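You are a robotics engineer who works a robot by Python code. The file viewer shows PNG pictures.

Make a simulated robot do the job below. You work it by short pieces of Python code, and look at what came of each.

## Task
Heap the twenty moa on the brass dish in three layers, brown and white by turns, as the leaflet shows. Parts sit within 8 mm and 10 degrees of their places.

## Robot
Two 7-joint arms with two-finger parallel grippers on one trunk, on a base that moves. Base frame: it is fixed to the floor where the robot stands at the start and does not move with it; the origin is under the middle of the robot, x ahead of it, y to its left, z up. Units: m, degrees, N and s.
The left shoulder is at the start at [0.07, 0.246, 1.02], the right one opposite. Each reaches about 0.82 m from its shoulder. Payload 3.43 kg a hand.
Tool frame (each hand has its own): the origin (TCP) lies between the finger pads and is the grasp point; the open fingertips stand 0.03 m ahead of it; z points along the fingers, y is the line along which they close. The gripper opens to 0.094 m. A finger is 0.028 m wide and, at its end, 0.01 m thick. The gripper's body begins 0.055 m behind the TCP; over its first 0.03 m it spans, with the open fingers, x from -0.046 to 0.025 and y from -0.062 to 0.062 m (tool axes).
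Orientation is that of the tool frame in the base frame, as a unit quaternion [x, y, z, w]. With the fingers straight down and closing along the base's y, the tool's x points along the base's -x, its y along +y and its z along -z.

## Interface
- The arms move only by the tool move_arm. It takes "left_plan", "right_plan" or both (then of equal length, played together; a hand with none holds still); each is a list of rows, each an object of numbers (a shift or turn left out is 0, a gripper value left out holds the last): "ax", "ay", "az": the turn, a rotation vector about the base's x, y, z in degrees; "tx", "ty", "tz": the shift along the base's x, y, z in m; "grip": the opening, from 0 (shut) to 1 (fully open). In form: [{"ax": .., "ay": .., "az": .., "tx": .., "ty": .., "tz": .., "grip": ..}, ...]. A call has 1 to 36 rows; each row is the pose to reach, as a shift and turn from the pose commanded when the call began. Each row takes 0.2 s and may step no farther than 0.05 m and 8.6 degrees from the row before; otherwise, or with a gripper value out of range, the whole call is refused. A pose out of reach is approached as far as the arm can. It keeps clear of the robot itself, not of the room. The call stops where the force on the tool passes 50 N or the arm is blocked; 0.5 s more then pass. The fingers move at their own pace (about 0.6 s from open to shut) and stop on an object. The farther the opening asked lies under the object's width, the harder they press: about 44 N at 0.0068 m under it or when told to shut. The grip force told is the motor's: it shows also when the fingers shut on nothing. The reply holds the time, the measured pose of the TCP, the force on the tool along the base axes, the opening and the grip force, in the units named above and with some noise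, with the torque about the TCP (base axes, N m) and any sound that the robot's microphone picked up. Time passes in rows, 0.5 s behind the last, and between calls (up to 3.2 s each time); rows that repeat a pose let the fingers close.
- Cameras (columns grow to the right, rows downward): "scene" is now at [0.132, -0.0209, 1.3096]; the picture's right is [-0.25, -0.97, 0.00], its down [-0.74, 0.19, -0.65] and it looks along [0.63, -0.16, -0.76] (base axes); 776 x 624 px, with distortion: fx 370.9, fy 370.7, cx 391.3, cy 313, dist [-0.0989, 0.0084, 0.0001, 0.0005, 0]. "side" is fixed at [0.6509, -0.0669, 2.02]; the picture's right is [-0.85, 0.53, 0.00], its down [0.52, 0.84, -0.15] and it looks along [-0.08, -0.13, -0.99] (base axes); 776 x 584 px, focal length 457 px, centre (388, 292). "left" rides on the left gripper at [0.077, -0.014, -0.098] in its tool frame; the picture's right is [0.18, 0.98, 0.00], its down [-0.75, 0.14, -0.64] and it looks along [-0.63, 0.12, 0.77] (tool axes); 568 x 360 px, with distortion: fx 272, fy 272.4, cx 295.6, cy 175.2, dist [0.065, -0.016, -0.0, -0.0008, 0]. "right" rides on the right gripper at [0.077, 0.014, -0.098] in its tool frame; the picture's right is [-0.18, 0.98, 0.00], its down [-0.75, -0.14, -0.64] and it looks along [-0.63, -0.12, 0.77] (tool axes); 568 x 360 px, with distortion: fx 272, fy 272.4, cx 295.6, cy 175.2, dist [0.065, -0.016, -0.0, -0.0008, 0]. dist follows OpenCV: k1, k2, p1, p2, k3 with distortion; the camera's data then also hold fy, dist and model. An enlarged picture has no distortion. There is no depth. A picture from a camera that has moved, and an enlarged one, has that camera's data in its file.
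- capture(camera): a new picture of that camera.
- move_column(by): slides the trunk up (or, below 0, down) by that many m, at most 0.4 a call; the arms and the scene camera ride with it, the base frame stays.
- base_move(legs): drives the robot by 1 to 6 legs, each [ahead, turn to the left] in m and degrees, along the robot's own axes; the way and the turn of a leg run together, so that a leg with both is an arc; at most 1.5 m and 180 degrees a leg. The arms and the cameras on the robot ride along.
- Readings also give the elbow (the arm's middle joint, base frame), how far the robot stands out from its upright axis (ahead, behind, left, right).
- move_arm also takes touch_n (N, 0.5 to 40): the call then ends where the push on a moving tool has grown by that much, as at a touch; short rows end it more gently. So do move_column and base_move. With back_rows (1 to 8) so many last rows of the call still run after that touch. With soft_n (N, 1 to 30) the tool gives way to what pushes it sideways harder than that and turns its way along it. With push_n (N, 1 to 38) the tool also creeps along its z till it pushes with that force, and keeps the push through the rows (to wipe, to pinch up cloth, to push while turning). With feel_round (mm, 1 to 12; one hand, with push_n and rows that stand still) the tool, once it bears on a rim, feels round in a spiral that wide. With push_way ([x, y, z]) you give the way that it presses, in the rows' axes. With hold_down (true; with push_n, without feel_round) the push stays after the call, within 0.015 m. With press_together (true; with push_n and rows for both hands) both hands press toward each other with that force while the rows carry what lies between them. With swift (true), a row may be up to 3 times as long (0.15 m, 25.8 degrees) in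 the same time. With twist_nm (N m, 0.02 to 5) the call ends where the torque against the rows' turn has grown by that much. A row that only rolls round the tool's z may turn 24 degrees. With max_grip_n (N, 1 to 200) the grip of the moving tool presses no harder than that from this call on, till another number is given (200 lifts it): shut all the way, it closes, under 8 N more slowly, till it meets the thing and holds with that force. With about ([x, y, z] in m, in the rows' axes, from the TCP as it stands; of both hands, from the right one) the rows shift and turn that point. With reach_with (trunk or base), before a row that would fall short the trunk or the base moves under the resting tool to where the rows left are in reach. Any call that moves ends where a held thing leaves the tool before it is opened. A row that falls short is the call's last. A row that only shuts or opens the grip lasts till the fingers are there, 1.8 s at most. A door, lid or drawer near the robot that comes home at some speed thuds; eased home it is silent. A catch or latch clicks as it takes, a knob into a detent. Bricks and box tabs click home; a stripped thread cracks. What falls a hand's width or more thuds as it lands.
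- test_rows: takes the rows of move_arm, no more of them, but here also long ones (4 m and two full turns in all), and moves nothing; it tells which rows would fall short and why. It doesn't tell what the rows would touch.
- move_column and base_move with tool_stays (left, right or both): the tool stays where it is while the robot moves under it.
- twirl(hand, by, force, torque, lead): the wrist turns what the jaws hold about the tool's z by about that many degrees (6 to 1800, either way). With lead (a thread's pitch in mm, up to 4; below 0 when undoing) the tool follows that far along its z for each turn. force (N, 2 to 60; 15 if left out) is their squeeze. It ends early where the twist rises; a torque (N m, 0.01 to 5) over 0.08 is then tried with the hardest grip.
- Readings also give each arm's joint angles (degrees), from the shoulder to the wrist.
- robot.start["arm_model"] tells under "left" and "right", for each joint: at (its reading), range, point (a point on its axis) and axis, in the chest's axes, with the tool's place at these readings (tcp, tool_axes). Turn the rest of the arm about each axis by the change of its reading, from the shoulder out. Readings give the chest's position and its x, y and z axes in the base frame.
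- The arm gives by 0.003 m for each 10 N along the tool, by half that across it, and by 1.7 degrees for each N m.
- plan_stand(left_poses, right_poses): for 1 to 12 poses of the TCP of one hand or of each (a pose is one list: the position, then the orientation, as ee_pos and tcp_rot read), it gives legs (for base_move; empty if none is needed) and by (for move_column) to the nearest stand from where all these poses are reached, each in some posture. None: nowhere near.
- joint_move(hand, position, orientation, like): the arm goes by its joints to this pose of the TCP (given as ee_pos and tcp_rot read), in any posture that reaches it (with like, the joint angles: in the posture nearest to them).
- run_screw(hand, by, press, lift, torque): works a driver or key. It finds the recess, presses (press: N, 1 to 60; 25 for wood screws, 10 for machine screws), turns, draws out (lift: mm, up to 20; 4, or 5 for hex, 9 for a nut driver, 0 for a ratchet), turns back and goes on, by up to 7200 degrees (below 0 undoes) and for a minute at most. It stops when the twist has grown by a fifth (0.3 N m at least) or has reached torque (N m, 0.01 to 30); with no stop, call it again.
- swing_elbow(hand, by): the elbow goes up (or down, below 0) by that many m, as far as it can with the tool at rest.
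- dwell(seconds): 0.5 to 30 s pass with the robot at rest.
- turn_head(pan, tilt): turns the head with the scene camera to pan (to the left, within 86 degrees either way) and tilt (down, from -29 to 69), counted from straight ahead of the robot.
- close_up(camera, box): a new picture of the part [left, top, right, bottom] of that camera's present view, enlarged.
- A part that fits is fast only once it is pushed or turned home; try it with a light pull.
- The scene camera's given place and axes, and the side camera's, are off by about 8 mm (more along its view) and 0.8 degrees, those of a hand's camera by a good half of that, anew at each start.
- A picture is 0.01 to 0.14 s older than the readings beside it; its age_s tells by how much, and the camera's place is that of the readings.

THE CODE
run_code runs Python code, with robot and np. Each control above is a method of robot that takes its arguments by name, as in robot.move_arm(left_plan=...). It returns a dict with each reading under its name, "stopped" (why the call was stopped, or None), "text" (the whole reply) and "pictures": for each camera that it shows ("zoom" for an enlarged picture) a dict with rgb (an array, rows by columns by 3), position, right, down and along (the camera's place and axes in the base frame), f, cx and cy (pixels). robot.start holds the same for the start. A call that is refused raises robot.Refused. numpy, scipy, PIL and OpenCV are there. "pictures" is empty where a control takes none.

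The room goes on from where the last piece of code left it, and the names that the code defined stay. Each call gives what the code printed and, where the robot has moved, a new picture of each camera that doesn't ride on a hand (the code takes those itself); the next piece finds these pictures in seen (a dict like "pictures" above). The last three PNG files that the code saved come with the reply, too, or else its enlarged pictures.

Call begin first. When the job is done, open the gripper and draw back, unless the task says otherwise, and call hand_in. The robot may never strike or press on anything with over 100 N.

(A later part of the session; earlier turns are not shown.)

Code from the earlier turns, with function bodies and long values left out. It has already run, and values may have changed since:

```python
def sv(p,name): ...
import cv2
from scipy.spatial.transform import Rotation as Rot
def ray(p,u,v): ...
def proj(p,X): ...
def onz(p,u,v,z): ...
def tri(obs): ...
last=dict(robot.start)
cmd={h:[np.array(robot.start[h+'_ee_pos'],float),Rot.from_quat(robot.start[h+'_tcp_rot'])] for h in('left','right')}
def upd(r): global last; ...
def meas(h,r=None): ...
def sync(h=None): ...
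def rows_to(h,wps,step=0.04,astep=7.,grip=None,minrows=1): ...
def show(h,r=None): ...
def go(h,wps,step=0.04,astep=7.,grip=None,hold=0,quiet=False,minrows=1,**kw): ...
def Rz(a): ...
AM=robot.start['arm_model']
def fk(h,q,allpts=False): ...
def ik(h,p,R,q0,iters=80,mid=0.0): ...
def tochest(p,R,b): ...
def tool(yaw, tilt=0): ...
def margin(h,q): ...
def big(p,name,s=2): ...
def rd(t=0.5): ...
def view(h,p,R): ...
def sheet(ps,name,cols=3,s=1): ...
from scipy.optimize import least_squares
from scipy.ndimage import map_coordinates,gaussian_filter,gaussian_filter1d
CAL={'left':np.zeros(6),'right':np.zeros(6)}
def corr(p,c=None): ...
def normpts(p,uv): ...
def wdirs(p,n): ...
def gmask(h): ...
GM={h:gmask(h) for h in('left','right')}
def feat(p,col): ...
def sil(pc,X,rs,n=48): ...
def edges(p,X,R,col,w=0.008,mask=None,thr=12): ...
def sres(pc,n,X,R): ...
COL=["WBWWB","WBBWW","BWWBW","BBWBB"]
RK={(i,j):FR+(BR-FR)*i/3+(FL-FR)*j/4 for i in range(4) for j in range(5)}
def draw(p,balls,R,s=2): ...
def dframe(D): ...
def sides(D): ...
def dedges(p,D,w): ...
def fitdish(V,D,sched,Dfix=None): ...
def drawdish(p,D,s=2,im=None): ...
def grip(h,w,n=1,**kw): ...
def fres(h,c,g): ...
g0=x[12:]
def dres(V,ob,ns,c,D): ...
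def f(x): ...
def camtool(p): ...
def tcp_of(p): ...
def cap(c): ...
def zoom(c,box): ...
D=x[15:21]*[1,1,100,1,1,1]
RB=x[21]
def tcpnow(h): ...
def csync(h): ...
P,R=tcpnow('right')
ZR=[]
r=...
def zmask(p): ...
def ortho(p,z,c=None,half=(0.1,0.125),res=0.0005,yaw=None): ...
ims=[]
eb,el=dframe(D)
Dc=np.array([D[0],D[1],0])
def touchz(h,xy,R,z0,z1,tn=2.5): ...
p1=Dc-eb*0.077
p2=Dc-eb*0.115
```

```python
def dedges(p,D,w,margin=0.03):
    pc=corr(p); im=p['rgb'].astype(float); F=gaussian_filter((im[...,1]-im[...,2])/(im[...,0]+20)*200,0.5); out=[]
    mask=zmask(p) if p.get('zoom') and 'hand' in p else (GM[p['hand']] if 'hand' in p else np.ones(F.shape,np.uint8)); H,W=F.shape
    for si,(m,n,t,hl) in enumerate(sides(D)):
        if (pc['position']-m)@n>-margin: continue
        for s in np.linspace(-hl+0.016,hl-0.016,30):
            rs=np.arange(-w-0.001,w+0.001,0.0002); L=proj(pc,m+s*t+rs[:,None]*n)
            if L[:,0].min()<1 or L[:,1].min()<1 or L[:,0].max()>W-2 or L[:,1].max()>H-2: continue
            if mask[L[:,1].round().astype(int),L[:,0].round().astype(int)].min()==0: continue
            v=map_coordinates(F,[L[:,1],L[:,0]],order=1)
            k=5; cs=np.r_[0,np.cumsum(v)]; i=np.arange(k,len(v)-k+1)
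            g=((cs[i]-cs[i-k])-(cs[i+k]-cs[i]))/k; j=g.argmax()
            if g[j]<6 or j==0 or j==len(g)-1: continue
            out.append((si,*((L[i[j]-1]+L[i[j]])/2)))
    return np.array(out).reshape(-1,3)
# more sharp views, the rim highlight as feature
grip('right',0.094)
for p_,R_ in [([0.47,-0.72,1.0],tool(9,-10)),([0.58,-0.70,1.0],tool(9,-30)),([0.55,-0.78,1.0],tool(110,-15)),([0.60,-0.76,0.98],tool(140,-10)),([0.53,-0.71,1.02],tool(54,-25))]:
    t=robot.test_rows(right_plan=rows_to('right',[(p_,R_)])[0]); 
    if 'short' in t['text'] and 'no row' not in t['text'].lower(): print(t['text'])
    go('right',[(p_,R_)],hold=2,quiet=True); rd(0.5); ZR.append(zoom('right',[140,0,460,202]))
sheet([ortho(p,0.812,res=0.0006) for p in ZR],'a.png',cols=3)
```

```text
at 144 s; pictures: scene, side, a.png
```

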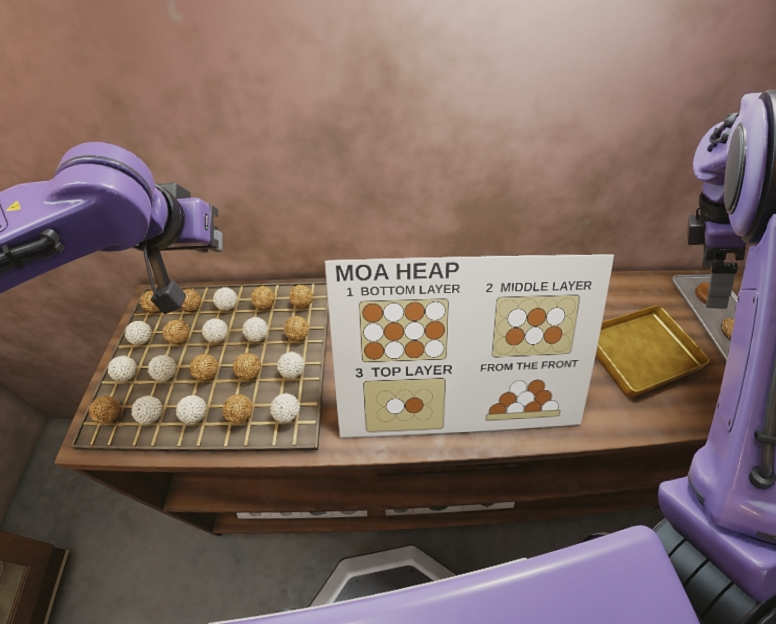

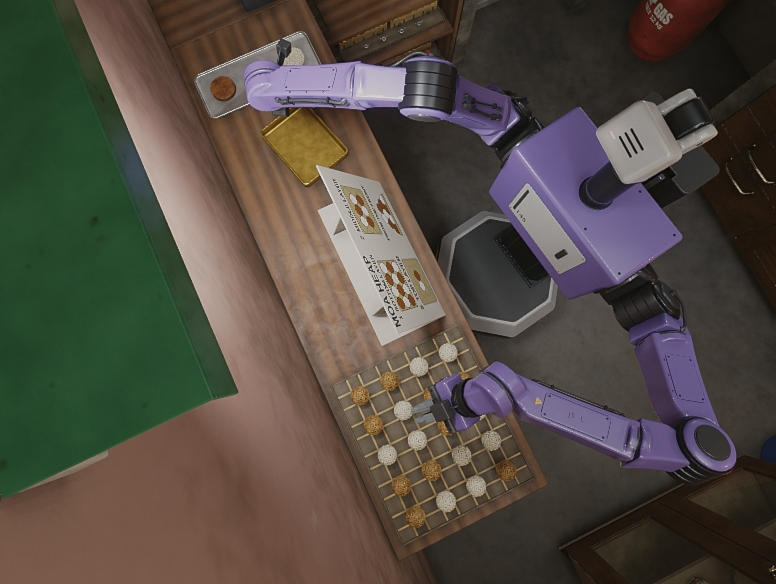

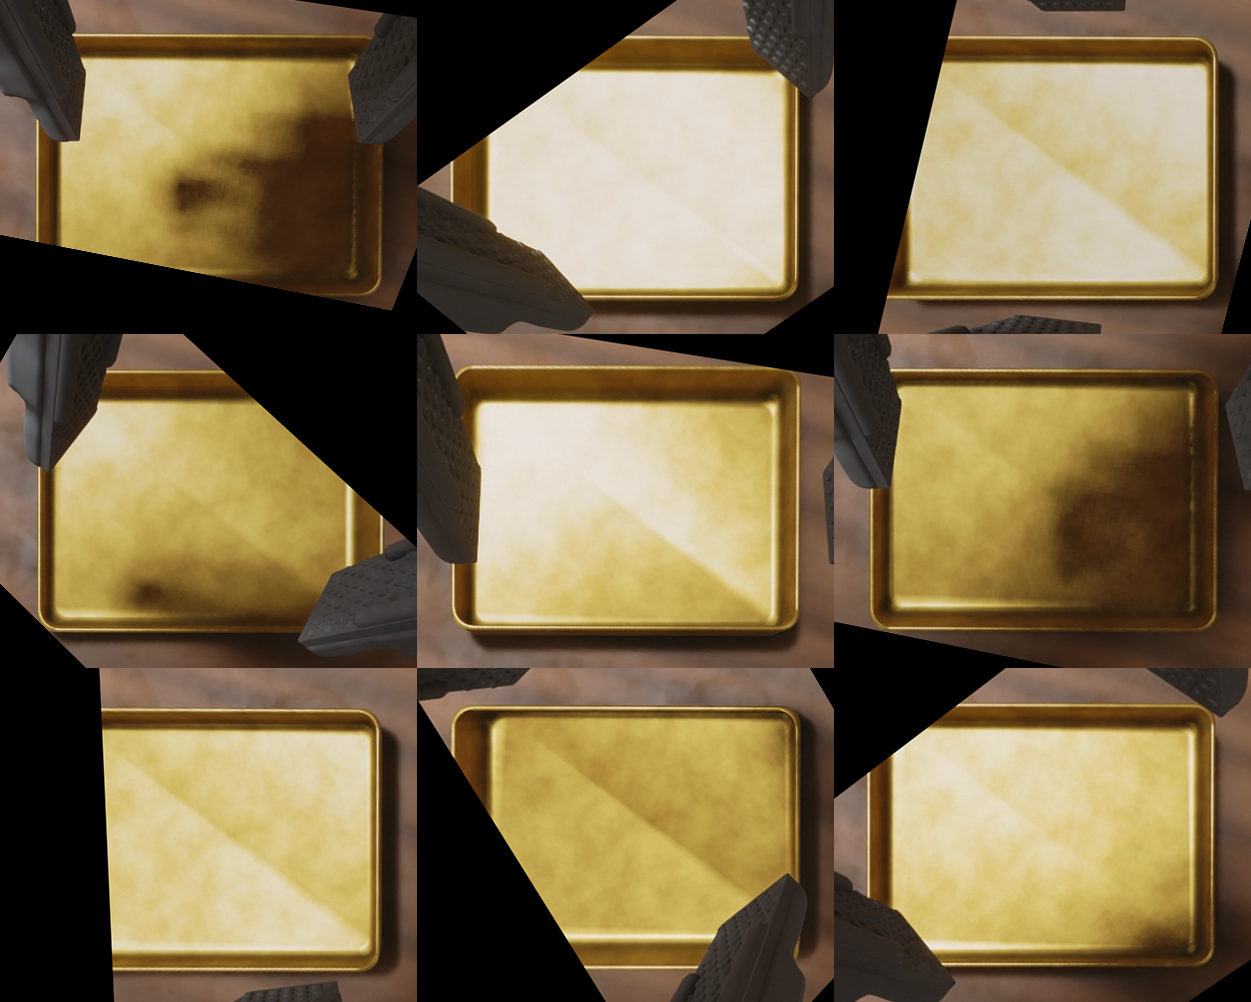

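```python
def shifted(p,d):
    q=dict(p); q['position']=np.array(p['position'])+d; return q
D0=D.copy(); D0[3:5]=[0.0785,0.1040]
V=ZR; ob=[dedges(p,D0,0.003) for p in V]; ns=[normpts(p,o[:,1:]) for p,o in zip(V,ob)]
for useZ in(0,1):
    def f2(x):
        Dd=x[9:15]*[1,1,100,1,1,1]; off=x[15:].reshape(-1,3)
        return np.r_[dres([shifted(p,d) for p,d in zip(V,off)],ob,ns,x[:6],Dd)/0.0008,fres('right',x[:6],x[6:9]),x[:3]/0.004,x[3:6]/0.008,(x[8]-0.03)/0.001,x[15:]/0.001,useZ*(Dd[5]+x[8]-0.8385)/0.001]
    s=least_squares(f2,np.r_[CAL['right'],g0,D0/[1,1,100,1,1,1],np.zeros(3*len(V))],x_scale=0.001,loss='soft_l1'); x=s.x
    print(x[:3]*1000,np.degrees(x[3:6]),x[6:9],x[9:15]); print((x[15:].reshape(-1,3)*1000).round(1).T); print(np.median(abs(s.fun)))
```

```text
[-0.2188  1.1436  3.204 ] [-0.0928  0.107  -0.116 ] [0.0138 0.0008 0.0299] [ 0.5339 -0.7089  0.0893  0.0773  0.1021  0.8124]
[[-0.8  1.4  0.3 -1.3 -0.7 -0.5  1.2 -0.3  1.3]
 [-0.6  0.2  0.1 -0.2 -0.8 -0.3  0.1  1.   0.7]
 [-1.9  0.7  2.4  1.   0.7 -5.1 -0.8  0.9 -3. ]]
0.37304418760723074
[-0.2354  1.6165  3.2365] [ 0.0703  0.116  -0.126 ] [0.0138 0.0008 0.0298] [ 0.5337 -0.7089  0.0894  0.0781  0.1031  0.8095]
[[-0.7  0.9  0.  -1.9 -1.3  0.1  1.1 -0.   1.3]
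 [-0.5 -0.2  0.   0.1 -1.  -0.2  0.1  0.8  0.9]
 [-2.6  0.2  2.2  0.9  0.7 -5.2 -0.6  0.5 -2.7]]
0.36178020618062645
at 144 s; pictures: none, as the robot has not moved
```

```python
CAL['right']=x[:6].copy(); D=x[9:15]*[1,1,100,1,1,1]; eb,el=dframe(D); Dc=np.array([D[0],D[1],0])
LPARK=([0.58,0.27,1.0],tool(-6,10))
go('left',[LPARK],grip=0.072/0.094)
RD=([0.49,-0.70,1.05],tool(45))
go('right',[RD],grip=0.068/0.094)
RWAY=[([0.46,-0.55,1.08],tool(30)),([0.46,-0.35,1.08],tool(20)),([0.47,-0.15,1.07],tool(10)),([0.49,-0.01,1.02],tool(0))]
rows=rows_to('right',RWAY+[([0.503,0,0.84],tool(0))])[0]; print(len(rows))
print(robot.test_rows(right_plan=rows)['text'])
```

```text
left pos [0.5788, 0.2694, 0.9985] rot [0.056, 0.994, -0.011, 0.089] F [-1.4, -1.0, -0.3] w 0.072 gf 0.0 elb [0.2308, 0.3922, 1.1619] q [135.5, 71.3, 52.4, 102.8, -47.5, -100.1, 49.7] stop None
right pos [0.4887, -0.6992, 1.0503] rot [-0.383, 0.924, 0.0, 0.002] F [-0.2, -1.3, -1.3] w 0.068 gf 0.0 elb [0.2854, -0.4594, 1.3411] q [160.4, 13.5, -48.8, 90.4, 29.1, -78.9, -73.1] stop None
25
right hand would fall short: row 5, 6, 7, 8, 9, 10, 11, 12, 13, 14, 15, 16, 17, 18, 19, 20, 21, 22, 23, 24, 25 (row 5: the arm would meet the robot's body; short by 0.007 m and 0.0 degrees; another posture of the arm reaches the last pose; with reach_with the robot looks for a place from which the rows are in reach)
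at 148 s; pictures: scene, side
```

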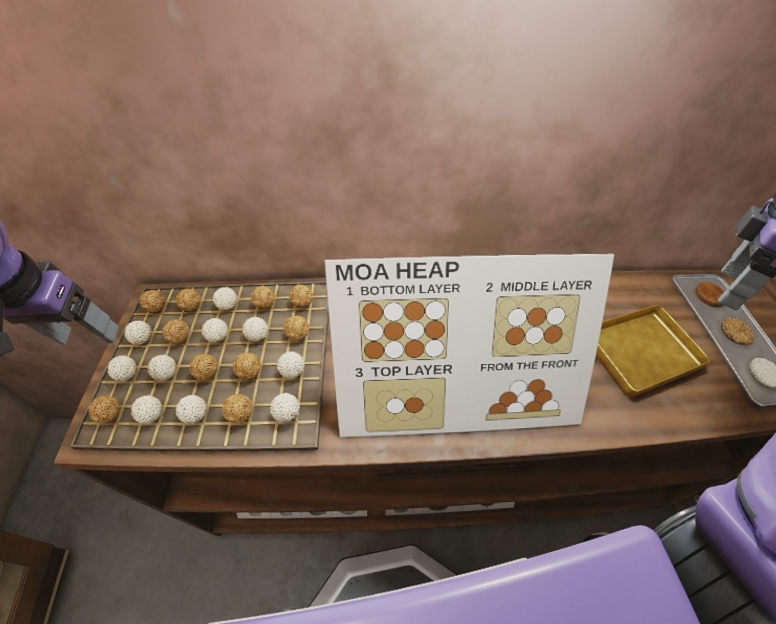

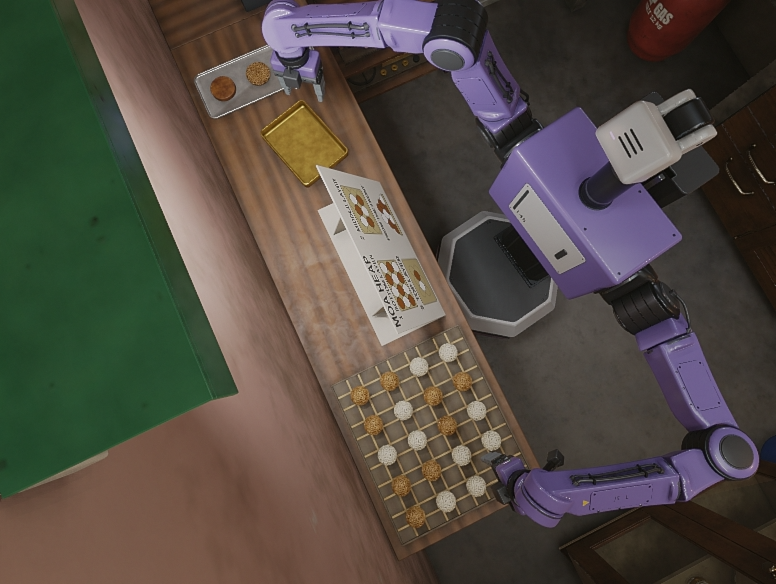

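```python
B=(0.0885,-0.128,2.2,1.091)
def toworld(X): return Rz(B[2]).apply(X)+[B[0],B[1],B[3]]
for qs in([150,45,10,90,0,-90,-40],[140,60,40,90,-20,-110,-20],[130,70,60,90,-30,-120,0]):
    q,e=ik('right',*tochest(*RD,B),qs); print('start',q.round(0),round(e,4),toworld(fk('right',q,True)[2][3]))
    qa=np.array(last['right_joint angles'])
    print('  dev',np.round([np.linalg.norm(toworld(fk('right',qa+(q-qa)*t)[0])-RD[0]) for t in np.linspace(0,1,6)],3))
    for w in RWAY+[([0.503,0,0.84],tool(0))]:
        q,e=ik('right',*tochest(*w,B),q); print('    ',q.round(0),round(e,4),toworld(fk('right',q,True)[2][3]))
```

```text
start [170.  23. -40.  90.  11. -80. -60.] 0.0002 [ 0.2401 -0.5004  1.3417]
  dev [0.001 0.002 0.003 0.003 0.002 0.   ]
     [170. -14. -44. 115.  41. -80. -55.] 0.0002 [ 0.2368 -0.3199  1.3691]
     [170. -23.  -8. 128.  50. -86. -15.] 0.142 [ 0.2391 -0.2591  1.35  ]
     [170.   4.  39. 109.  12. -77.  56.] 0.0002 [ 0.2409 -0.3677  1.3728]
     [157. -20.  43.  86.  19. -76.  71.] 0.0 [ 0.2867 -0.2501  1.3274]
     [129. -23.  42.  84. -12. -55.  79.] 0.0002 [ 0.377  -0.2319  1.2377]
start [ 154.   95.   54.   90.  -20. -164.   28.] 0.0002 [ 0.195  -0.661   1.0846]
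  dev [0.001 0.113 0.162 0.156 0.102 0.   ]
     [ 103.   93.  108.  115.    1. -164.   75.] 0.011 [ 0.1906 -0.6612  1.1034]
     [ 106.   67.  107.  125.   -8. -145.  104.] 0.0001 [ 0.3111 -0.6203  1.1376]
     [ 106.   28.  102.  109.  -22. -130.  124.] 0.0 [ 0.4284 -0.4716  1.173 ]
     [ 102.    1.   98.   86.  -37. -122.  130.] 0.0 [ 0.4501 -0.3386  1.1538]
     [  79.    0.   91.   84.  -66. -109.  121.] 0.0001 [ 0.451  -0.3317  1.037 ]
start [ 146.   94.   62.   90.  -22. -161.   25.] 0.0001 [ 0.1935 -0.6612  1.0875]
  dev [0.001 0.123 0.178 0.173 0.114 0.   ]
     [ 102.   93.  110.  115.    0. -164.   74.] 0.0096 [ 0.1904 -0.6612  1.1037]
     [ 104.   66.  109.  125.   -7. -146.  105.] 0.0002 [ 0.3128 -0.6199  1.1347]
     [ 105.   28.  103.  109.  -22. -131.  126.] 0.0 [ 0.4305 -0.4704  1.1678]
     [ 100.    1.   99.   86.  -37. -124.  132.] 0.0 [ 0.4513 -0.3376  1.1476]
     [  77.    0.   93.   84.  -67. -111.  122.] 0.0001 [ 0.4492 -0.3315  1.0284]
at 148 s; pictures: none, as the robot has not moved
```

```python
def swivel(h,q):
    pts=fk(h,q,True)[2]; s,e,w=pts[1],pts[3],pts[5]; a=(w-s)/np.linalg.norm(w-s)
    up=np.array([0,0,1.])-a*a[2]; up/=np.linalg.norm(up); out=np.cross(a,up)*(1 if h=='right' else -1)
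    return np.degrees(np.arctan2((e-s)@out,(e-s)@up))
def iks(h,p,R,sw,q0):
    lo,hi=np.array(AM[h]['range']).T; Rm=R.as_matrix()
    def f(q):
        t,Rt=fk(h,q); return np.r_[p-t,0.2*Rot.from_matrix(Rm@Rt.T).as_rotvec(),(swivel(h,q)-sw)*0.002]
    s=least_squares(f,np.clip(q0,lo+.1,hi-.1),bounds=(lo,hi),max_nfev=30); return s.x,np.linalg.norm(s.fun)
path=[([0.59,-0.77,0.84],tool(54)),([0.47,-0.68,0.97],tool(45)),([0.44,-0.55,1.0],tool(30,10)),([0.44,-0.37,1.0],tool(15,15)),([0.46,-0.18,1.0],tool(10,10)),([0.49,-0.01,0.97],tool(0)),([0.503,0,0.84],tool(0))]
for zc in(1.091,1.15):
  for sw in(25,45):
    print('zc',zc,'sw',sw); q=np.array([130,50,30,70,-20,-90,-30.])
    for w in path:
        q,e=iks('right',*tochest(*w,(*B[:3],zc)),sw,q); print('   ',q.round(0),round(e,4))
```

```text
zc 1.091 sw 25
    [125.  53.  -2.  54.  -8. -73. -66.] 0.0
    [170.  31. -37.  99.  -3. -68. -56.] 0.0201
    [170.   6. -40. 120.  31. -61. -62.] 0.0655
    [170.  42.  23. 137. -40. -73.  65.] 0.071
    [163.  17.  44. 127. -24. -58.  73.] 0.0
    [141. -11.  53.  89.  -8. -72.  87.] 0.0
    [126. -20.  45.  84. -18. -57.  84.] 0.0
zc 1.091 sw 45
    [122.  62.  17.  54. -27. -79. -56.] 0.0
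    [170.  43. -27.  91. -13. -82. -40.] 0.0473
    [170.  19. -31. 112.  14. -67. -41.] 0.0969
    [170.  57.  28. 141. -44. -85.  73.] 0.049
    [147.  29.  57. 127. -38. -73.  91.] 0.0
    [128.  -3.  65.  89. -25. -82. 101.] 0.0
    [115. -11.  56.  84. -37. -68.  98.] 0.0
zc 1.15 sw 25
    [111.  55.   7.  49. -10. -68. -68.] 0.0
    [170.  38. -37. 103. -15. -58. -53.] 0.0071
    [170.  15. -37. 125.  15. -44. -58.] 0.0473
    [170.  29.   8. 143. -52. -42.  54.] 0.0453
    [156.  13.  41. 130. -36. -47.  77.] 0.0
    [136. -14.  50.  90. -14. -64.  86.] 0.0
    [118. -23.  40.  81. -24. -51.  84.] 0.0026
zc 1.15 sw 45
    [106.  63.  30.  49. -30. -74. -59.] 0.0
    [170.  48. -29.  96. -24. -71. -40.] 0.0351
    [170.  27. -29. 119.  -6. -52. -34.] 0.0775
    [170.  49.  13. 144. -58. -63.  67.] 0.0339
    [141.  26.  53. 130. -50. -65.  94.] 0.0
    [123.  -6.  61.  90. -32. -74. 101.] 0.0
    [108. -14.  51.  81. -43. -62.  97.] 0.0
at 148 s; pictures: none, as the robot has not moved
```

```python
r=upd(robot.move_column(by=0.07)); rd(); csync('right'); csync('left'); B=(*B[:3],last['chest position'][2]); print(B,cmd['right'][0])
for xm,tl in[(0.52,0),(0.56,0),(0.60,0),(0.60,20)]:
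    W=[([0.54,-0.66,1.13],tool(40,tl/2)),([xm,-0.5,1.13],tool(30,tl)),([xm,-0.3,1.13],tool(20,tl)),([xm-0.03,-0.12,1.13],tool(10,tl/2)),([0.503,0,1.08],tool(0)),([0.503,0,0.84],tool(0))]
    print(xm,tl,robot.test_rows(right_plan=rows_to('right',W,step=0.05)[0])['text'])
```

```text
(0.0885, -0.128, 2.2, 1.1603) [ 0.4886 -0.6998  1.1203]
0.52 0 right hand would fall short: row 8, 9, 10, 11, 12, 13, 14, 15, 16, 17, 18, 19, 20, 21, 22 (row 8: the arm would meet the robot's body; short by 0.035 m and 2.0 degrees; another posture of the arm reaches the last pose; with reach_with the robot looks for a place from which the rows are in reach)
0.56 0 right hand would fall short: row 11, 12, 13, 14, 15, 16, 17, 18, 19, 20, 21 (row 11: the arm would meet the robot's body; short by 0.045 m and 3.0 degrees; another posture of the arm reaches the last pose; with reach_with the robot looks for a place from which the rows are in reach)
0.6 0 every row is in reach
0.6 20 right hand would fall short: row 9, 10, 11, 12, 13, 14, 15, 16, 17, 18, 19, 20, 21, 22 (row 9: the arm would meet the robot's body; short by 0.005 m and 0.0 degrees; another posture of the arm reaches the last pose; with reach_with the robot looks for a place from which the rows are in reach)
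at 150 s; pictures: scene, side
```

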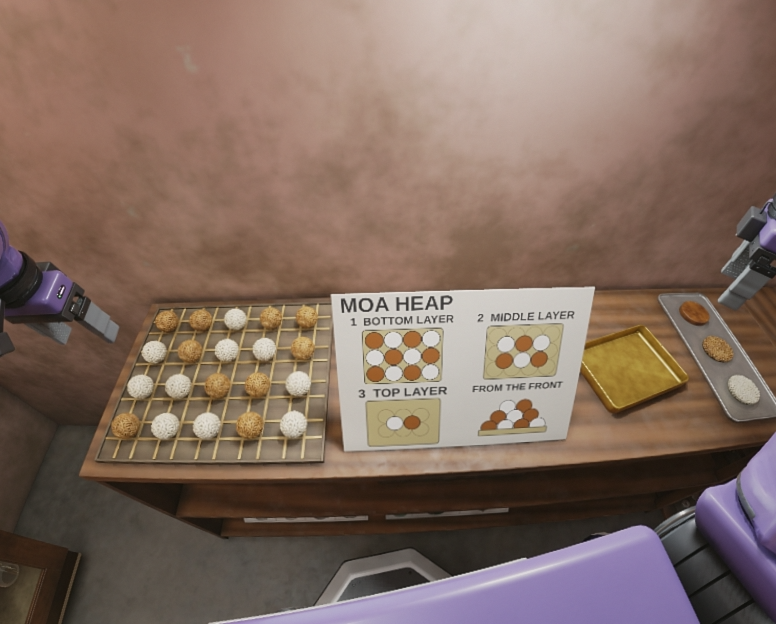

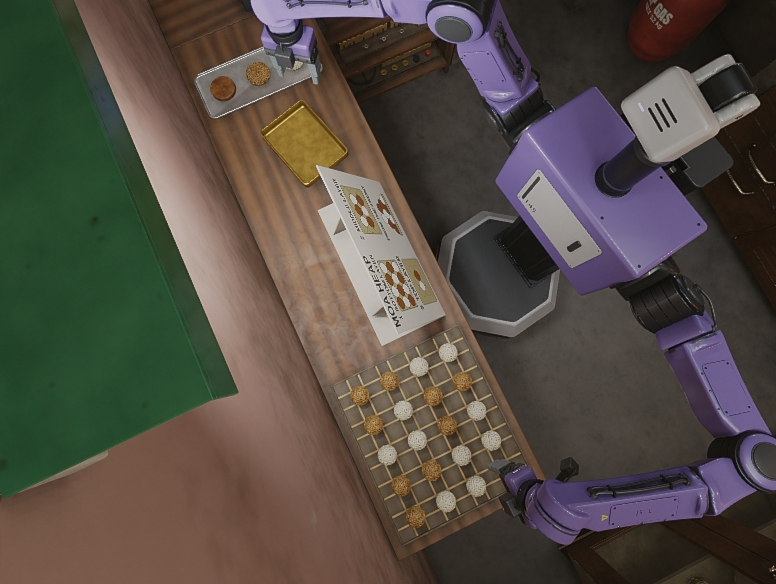

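```python
RWAY=[([0.55,-0.67,1.13],tool(45)),([0.62,-0.5,1.135],tool(33)),([0.635,-0.33,1.135],tool(22)),([0.59,-0.15,1.135],tool(10)),([0.505,0.0,1.10],tool(0))]
def safe(h,W,**kw):
    t=robot.test_rows(**{h+'_plan':rows_to(h,W,kw.get('step',0.04),kw.get('astep',7.))[0]})['text']
    if 'every row is in reach' not in t: raise RuntimeError(t)
    return go(h,W,**kw)
safe('right',RWAY,step=0.04)
safe('right',[([0.503,0.0,0.93],tool(0))],step=0.03,hold=2)
def fitball(ps,X0,col,fixz=True,R=None,ws=(0.007,0.004,0.003),masks=None,verbose=False):
    R=R or RB; X=np.array(X0,float)
    for w in ws:
        ob=[]
        for i,p in enumerate(ps):
            m=masks[i] if masks else (zmask(p) if p.get('zoom') and 'hand' in p else None)
            e=edges(p,X,R,col,w,mask=m)
            if len(e): ob.append((corr(p),normpts(p,e)))
        n=sum(len(o[1]) for o in ob)
        if n<10: return None,n,9
        full=(lambda x:np.r_[x,X0[2]]) if fixz else (lambda x:x)
        s=least_squares(lambda x:np.concatenate([sres(pc,nn,full(x),R) for pc,nn in ob])*1000,X[:2] if fixz else X,loss='cauchy',f_scale=0.8,x_scale=0.001)
        X=full(s.x)
    return X,n,round(float(np.median(abs(s.fun))),2)
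rd(); p=cap('right'); print(p['tcp'][0])
big(p,'a.png')
```

```text
right pos [0.5029, 0.0002, 1.0996] rot [0.003, 1.0, 0.001, 0.002] F [-0.2, 0.3, 0.7] w 0.068 gf 0.1 elb [0.3268, -0.2753, 1.383] q [147.3, -13.8, 51.1, 80.6, 4.8, -81.6, 83.1] stop None
right pos [0.5026, -0.0013, 0.9307] rot [0.002, 1.0, 0.001, 0.001] F [0.4, 0.5, 0.6] w 0.068 gf 0.1 elb [0.3963, -0.2627, 1.3043] q [125.4, -15.7, 49.3, 85.1, -23.5, -62.0, 88.9] stop None
[ 0.5036 -0.0005  0.9294]
at 158 s; pictures: scene, side, a.png
```

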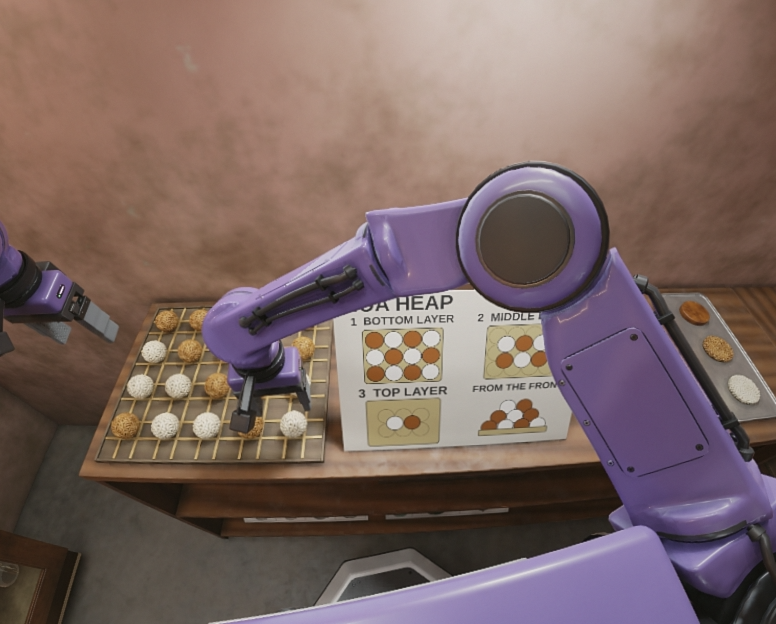

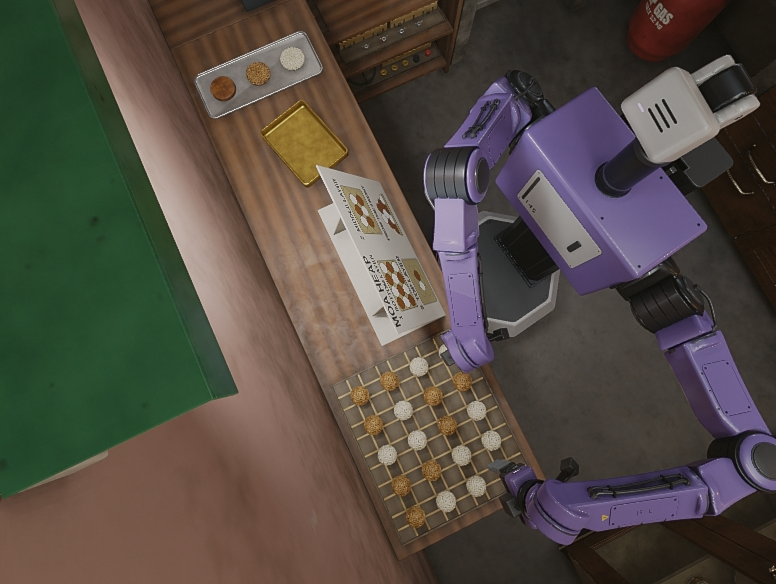

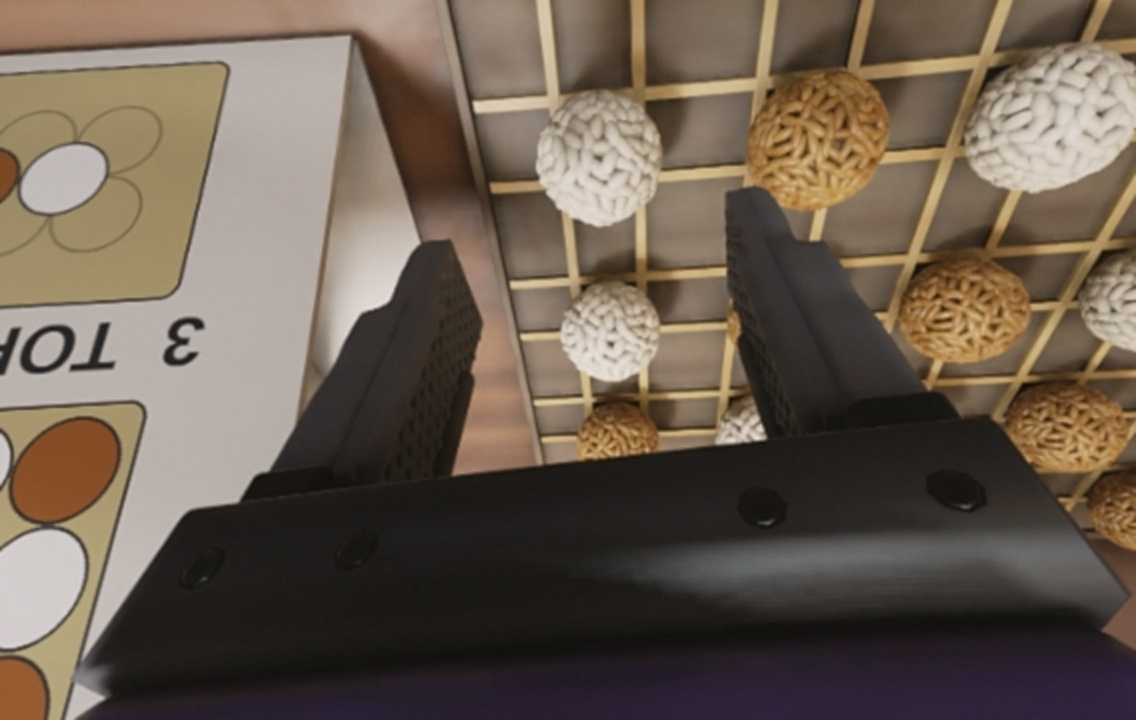

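```python
import itertools
def fmask(p,pad=0.0012):
    pc=corr(p); P,R=p['tcp']; H,W=p['rgb'].shape[:2]; m=np.ones((H,W),np.uint8); w=p['w']/2
    boxes=[([-0.046,0.025],[-0.065,0.065],[-0.075,-0.054])]
    for s in(-1,1):
        boxes+=[([-0.014-pad,0.014+pad],[s*(w-pad*0.5),s*(w+0.0105+pad)],[0.008,0.03+pad]),([-0.015-pad,0.015+pad],[s*(w-0.001-pad),s*(w+0.022+pad)],[-0.055,0.012+pad])]
    for b in boxes:
        uv=proj(pc,P+R.apply(np.array(list(itertools.product(*b))))) if b is not boxes[0] else None
        if uv is not None: cv2.fillConvexPoly(m,cv2.convexHull(uv.round().astype(np.int32)),0)
    # body: everything below its front edge
    uv=proj(pc,P+R.apply([[0.025,y,-0.054] for y in np.linspace(-0.06,0.06,7)]))
    body=np.zeros((360,568),np.uint8)+1
    poly=[(0,215),(105,200),(480,243),(568,260),(568,360),(0,360)] if p['hand']=='left' else [(0,262),(92,250),(495,205),(568,200),(568,360),(0,360)]
    cv2.fillPoly(body,[np.array(poly,np.int32)],0)
    if p.get('zoom'):
        u,v=np.meshgrid(np.arange(W),np.arange(H)); x=(u-p['cx'])/p['f'];y=(v-p['cy'])/p['f'];r2=x*x+y*y;k=1+0.065*r2-0.016*r2*r2
        body=cv2.remap(body,(x*k*272+295.6).astype(np.float32),(y*k*272.4+175.2).astype(np.float32),cv2.INTER_NEAREST)
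    return m&body
def fitball(ps,X0,col,fixz=True,R=None,ws=(0.007,0.004,0.003),masks=None,verbose=False):
    R=R or RB; X=np.array(X0,float)
    if masks is None: masks=[fmask(p) if 'hand' in p else None for p in ps]
    for w in ws:
        ob=[]
        for p,m in zip(ps,masks):
            e=edges(p,X,R,col,w,mask=m)
            if len(e): ob.append((corr(p),normpts(p,e)))
        n=sum(len(o[1]) for o in ob)
        if n<10: return None,n,9
        full=(lambda x:np.r_[x,X0[2]]) if fixz else (lambda x:x)
        s=least_squares(lambda x:np.concatenate([sres(pc,nn,full(x),R) for pc,nn in ob])*1000,X[:2] if fixz else X,loss='cauchy',f_scale=0.8,x_scale=0.001)
        X=full(s.x)
    return X,n,round(float(np.median(abs(s.fun))),2)
ZB=[200,0,400,126]
ps=[p,zoom('right',[210,20,400,140])]
print(fitball(ps,RK[0,0],'W'),fitball(ps,RK[0,0],'W',fixz=False))
go('right',[([0.515,0.0,0.885],tool(0))],step=0.03,hold=2); rd()
ps2=[cap('right'),zoom('right',[190,20,410,160])]; print(ps2[0]['tcp'][0])
print(fitball(ps2,RK[0,0],'W'),fitball(ps2,RK[0,0],'W',fixz=False))
print('both',fitball(ps+ps2,RK[0,0],'W',fixz=False))
for k in[(1,0),(0,1),(0,2),(1,2)]: print(k,RK[k],fitball([ps[0],ps2[0]],RK[k],COL[k[0]][k[1]],fixz=False),fitball([ps[0],ps2[0]],RK[k],COL[k[0]][k[1]]))
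X=fitball(ps2,RK[0,0],'W')[0]
im=draw(ps2[1],[X],RB,s=1); m=fmask(ps2[1]); im2=im.copy(); im2[m==0]//=2
sheet([im,im2],'a.png',cols=2)
```

```text
(array([0.5091, 0.0012, 0.8145]), 93, 0.27) (array([0.5095, 0.0011, 0.8134]), 93, 0.23)
right pos [0.5161, -0.001, 0.8848] rot [0.001, 1.0, 0.001, 0.001] F [-0.3, 0.1, -1.3] w 0.068 gf 0.0 elb [0.4175, -0.2648, 1.261] q [115.6, -15.6, 48.6, 80.4, -32.3, -61.7, 91.0] stop None
[ 0.5163 -0.0005  0.8842]
(array([0.5088, 0.001 , 0.8145]), 83, 0.46) (array([0.5097, 0.0011, 0.8122]), 84, 0.45)
both (array([0.5095, 0.0011, 0.8129]), 177, 0.31)
(1, 0) [ 0.5934 -0.0095  0.8149] (array([ 0.5937, -0.0085,  0.8133]), 92, 0.27) (array([ 0.5923, -0.0084,  0.8149]), 90, 0.26)
(0, 1) [0.5182 0.082  0.8149] (array([0.5169, 0.0812, 0.8165]), 60, 0.27) (array([0.5174, 0.0819, 0.8149]), 58, 0.22)
(0, 2) [0.5275 0.1634 0.8139] (array([0.5295, 0.1661, 0.8113]), 52, 0.51) (array([0.5279, 0.1641, 0.8139]), 45, 0.55)
(1, 2) [0.6114 0.1535 0.8142] (array([0.6088, 0.1518, 0.8183]), 33, 0.25) (array([0.6121, 0.1551, 0.8142]), 33, 0.24)
at 159 s; pictures: scene, side, a.png
```

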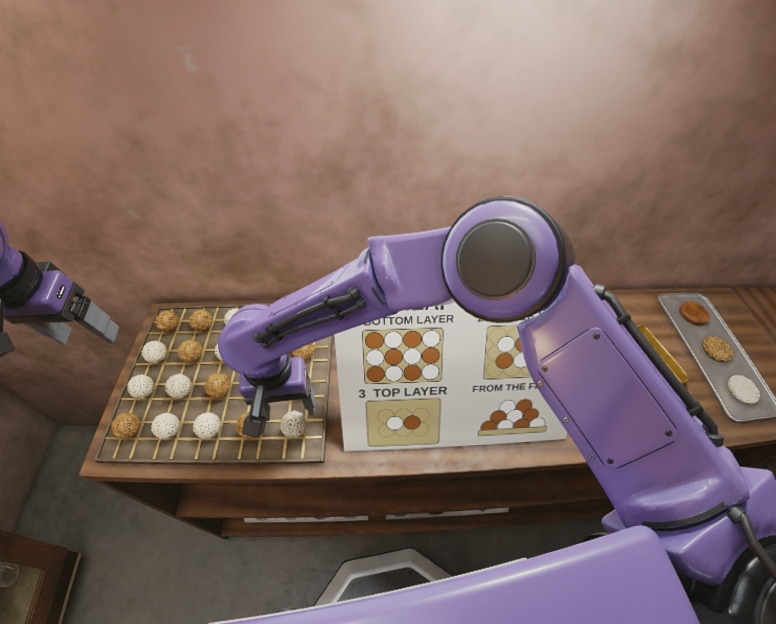

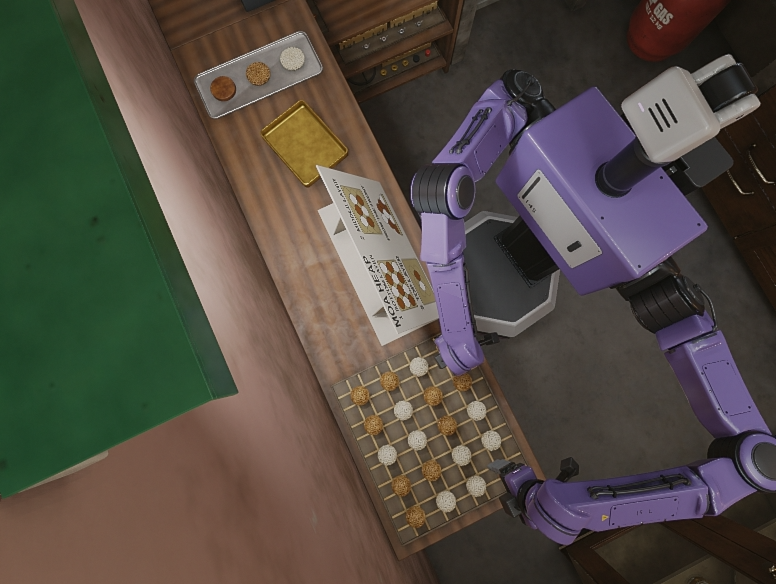

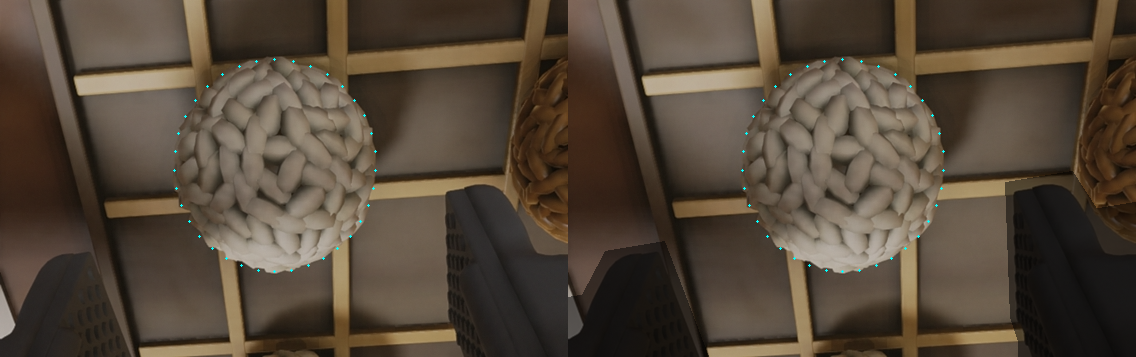

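```python
def goto(h,P,R,tol=0.0008,n=2,step=0.02,**kw):
    "go there, and trim by the camera-derived pose"
    go(h,[(P,R)],step=step,hold=1,quiet=True,**kw)
    for i in range(n):
        e=np.array(P)-tcpnow(h)[0]
        if np.linalg.norm(e)<tol or last['stopped']: break
        if np.linalg.norm(e)>0.008: raise RuntimeError(('far',e))
        go(h,[(cmd[h][0]+e,R)],hold=1,quiet=True); cmd[h][0]=np.array(P,float)
    return tcpnow(h)[0]
print(goto('right',[0.5155,0.001,0.8385],tool(0),step=0.012),last['right_ft_force'])
r=grip('right',0,max_grip_n=5); show('right'); r=rd(0.6); show('right')
def inhand(h,col,guess=(0.006,0,0.0255)):
    p=zoom(h,[190,40,410,180]); P,R=p['tcp']; X,n,e=fitball([p],P+R.apply(guess),col,fixz=False)
    return (None if X is None else R.inv().apply(X-P)),n,e,p,X
a=inhand('right','W'); print(a[:3])
go('right',[([0.5155,0.001,0.90],tool(0))],step=0.015); rd()
b=inhand('right','W'); print(b[:3])
sheet([draw(a[3],[a[4]],RB,s=1),draw(b[3],[b[4]],RB,s=1)],'a.png',cols=2)
```

```text
[0.5158 0.0023 0.8393] [0.0, 0.1, 0.7]
right pos [0.5151, 0.0023, 0.8388] rot [0.001, 1.0, -0.001, 0.0] F [-0.3, -0.7, 0.7] w 0.0488 gf 5.6 elb [0.4275, -0.2585, 1.2241] q [107.3, -16.5, 47.9, 76.6, -39.8, -60.8, 93.3] stop None
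right pos [0.5151, 0.0023, 0.8388] rot [0.001, 1.0, -0.001, 0.0] F [-0.6, -0.6, 0.2] w 0.0488 gf 5.5 elb [0.4275, -0.2585, 1.2241] q [107.3, -16.5, 47.9, 76.6, -39.8, -60.7, 93.3] stop None
(array([0.0084, 0.0006, 0.0187]), 15, 0.43)
right pos [0.514, 0.0037, 0.9002] rot [0.001, 1.0, -0.001, 0.0] F [-0.1, 0.0, -0.3] w 0.0488 gf 5.3 elb [0.4198, -0.2708, 1.2598] q [114.9, -13.5, 52.7, 80.6, -34.7, -66.2, 94.5] stop None
(array([ 0.0029, -0.004 ,  0.0254]), 14, 0.44)
at 166 s; pictures: scene, side, a.png
```

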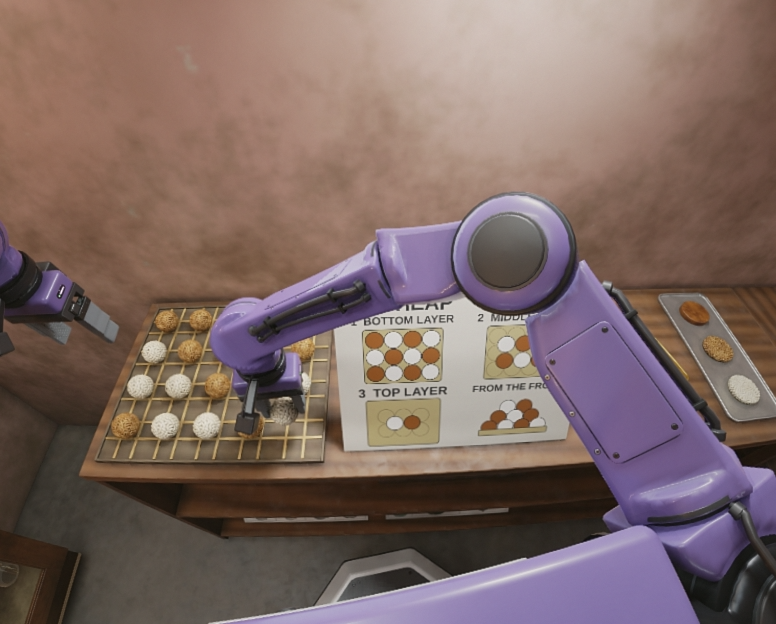

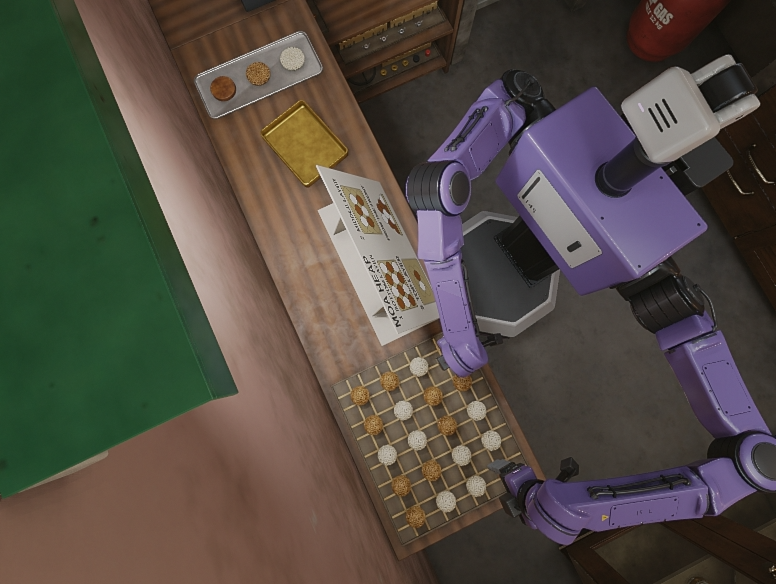

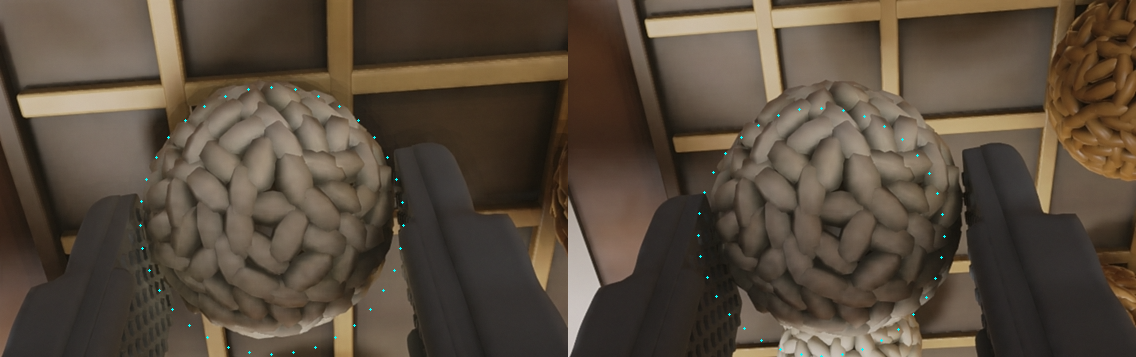

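```python
def lab(p):
    if '_lab' not in p:
        im=gaussian_filter(p['rgb'].astype(float),(0.8,0.8,0))+8
        L=np.log(im); p['_lab']=np.stack([L.mean(2)*0.7,(L[...,0]-L[...,2])*2.0,(L[...,0]-L[...,1])*2.0],2)
    return p['_lab']
def oscore(p,pc,m,X,R,d=0.0012,n=64):
    uv=sil(pc,X,np.array([R-d,R+d]),n); H,W=m.shape
    ok=(uv[...,0].min(1)>1)&(uv[...,1].min(1)>1)&(uv[...,0].max(1)<W-2)&(uv[...,1].max(1)<H-2)
    uv=uv[ok]
    if len(uv)==0: return 0,0
    ui=uv.round().astype(int); ok=m[ui[...,1],ui[...,0]].min(1)>0; uv=uv[ok]
    if len(uv)==0: return 0,0
    F=lab(p); v=np.stack([map_coordinates(F[...,c],[uv[...,1],uv[...,0]],order=1) for c in range(3)],2)
    g=np.linalg.norm(v[:,0]-v[:,1],axis=1); return np.minimum(g,0.5).sum(),len(g)
def inhand(h,p=None,z=0.0255,x0=0.006):
    p=p or zoom(h,[190,40,410,180]); P,R=p['tcp']; pc=corr(p); m=fmask(p)
    xs=x0+np.arange(-0.008,0.0081,0.0004); sc_=[]
    for x_ in xs:
        s,n=oscore(p,pc,m,P+R.apply([x_,0,z]),RB); sc_.append(s/max(n,8))
    sc_=gaussian_filter1d(np.array(sc_),1); j=sc_.argmax()
    return np.array([xs[j],0,z]),round(sc_[j],2),round(float(np.median(sc_)),2),p
ims=[]
for q in(a[3],b[3]):
    o=inhand('right',q); print(o[:3]); P,R=q['tcp']; ims.append(draw(q,[P+R.apply(o[0])],RB,s=1))
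sheet(ims,'a.png',cols=2)
```

```text
(array([0.0064, 0.    , 0.0255]), np.float64(0.42), 0.25)
(array([0.0076, 0.    , 0.0255]), np.float64(0.32), 0.26)
at 166 s; pictures: a.png
```

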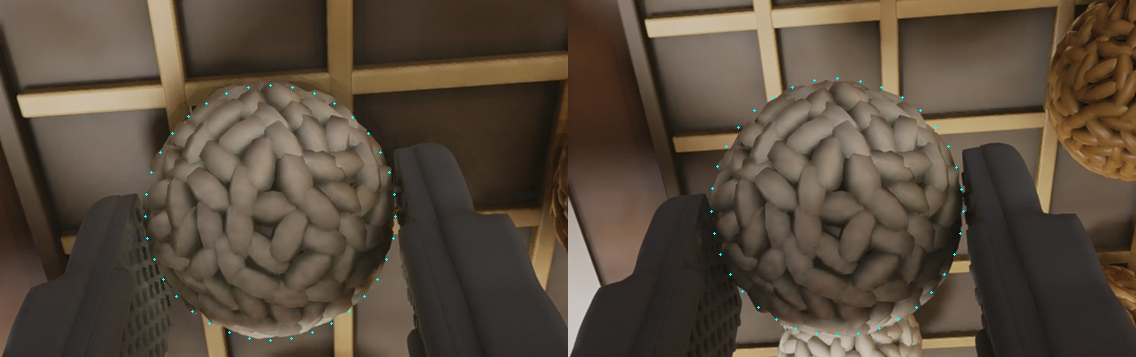

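```python
def dpt(a,b,z): 
    eb,el=dframe(D); return np.array([D[0],D[1],z])+a*eb+b*el
def dloc(X):
    eb,el=dframe(D); d=np.array(X)-[D[0],D[1],0]; return np.array([d@eb,d@el,X[2]])
def to_dish(P,R):
    safe('right',[([0.51,0.0,1.10],tool(0))]+RWAY[::-1][1:]+[([P[0],P[1],1.08],R)],step=0.04,quiet=True)
    safe('right',[([P[0],P[1],P[2]+0.05],R)],step=0.03,quiet=True,hold=1)
R=tool(D[2]+45); off=np.array([0.007,0,0.0255])
Xt=dpt(-0.0495,-0.0745,0.840-0.0255); P=Xt-R.apply(off); print(P)
to_dish(P,R); show('right')
p1=cap('right'); print(inhand('right')[:3])
P1=P-R.apply([0.004,0,0])
print(goto('right',P1+[0,0,0.008],R,step=0.012),P1+[0,0,0.008])
p2=cap('right')
sheet([drawdish(p1,D)[:440],drawdish(p2,D)[:440]],'a.png',cols=1); show('right')
```

```text
[ 0.5005 -0.7845  0.84  ]
right pos [0.4992, -0.7824, 0.8895] rot [-0.451, 0.892, 0.002, -0.001] F [0.5, 0.4, -0.3] w 0.0488 gf 5.8 elb [0.1936, -0.663, 1.1442] q [127.6, 93.6, 41.3, 74.0, -60.7, -94.1, -42.0] stop None
(array([0.0072, 0.    , 0.0255]), np.float64(0.44), 0.18)
[ 0.5019 -0.7794  0.8471] [ 0.5029 -0.7813  0.848 ]
right pos [0.5028, -0.7803, 0.8474] rot [-0.452, 0.892, 0.002, -0.001] F [0.5, 0.2, -0.4] w 0.0488 gf 5.6 elb [0.2096, -0.6606, 1.1542] q [122.6, 88.6, 34.8, 71.1, -58.1, -81.7, -47.6] stop None
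at 177 s; pictures: scene, side, a.png
```

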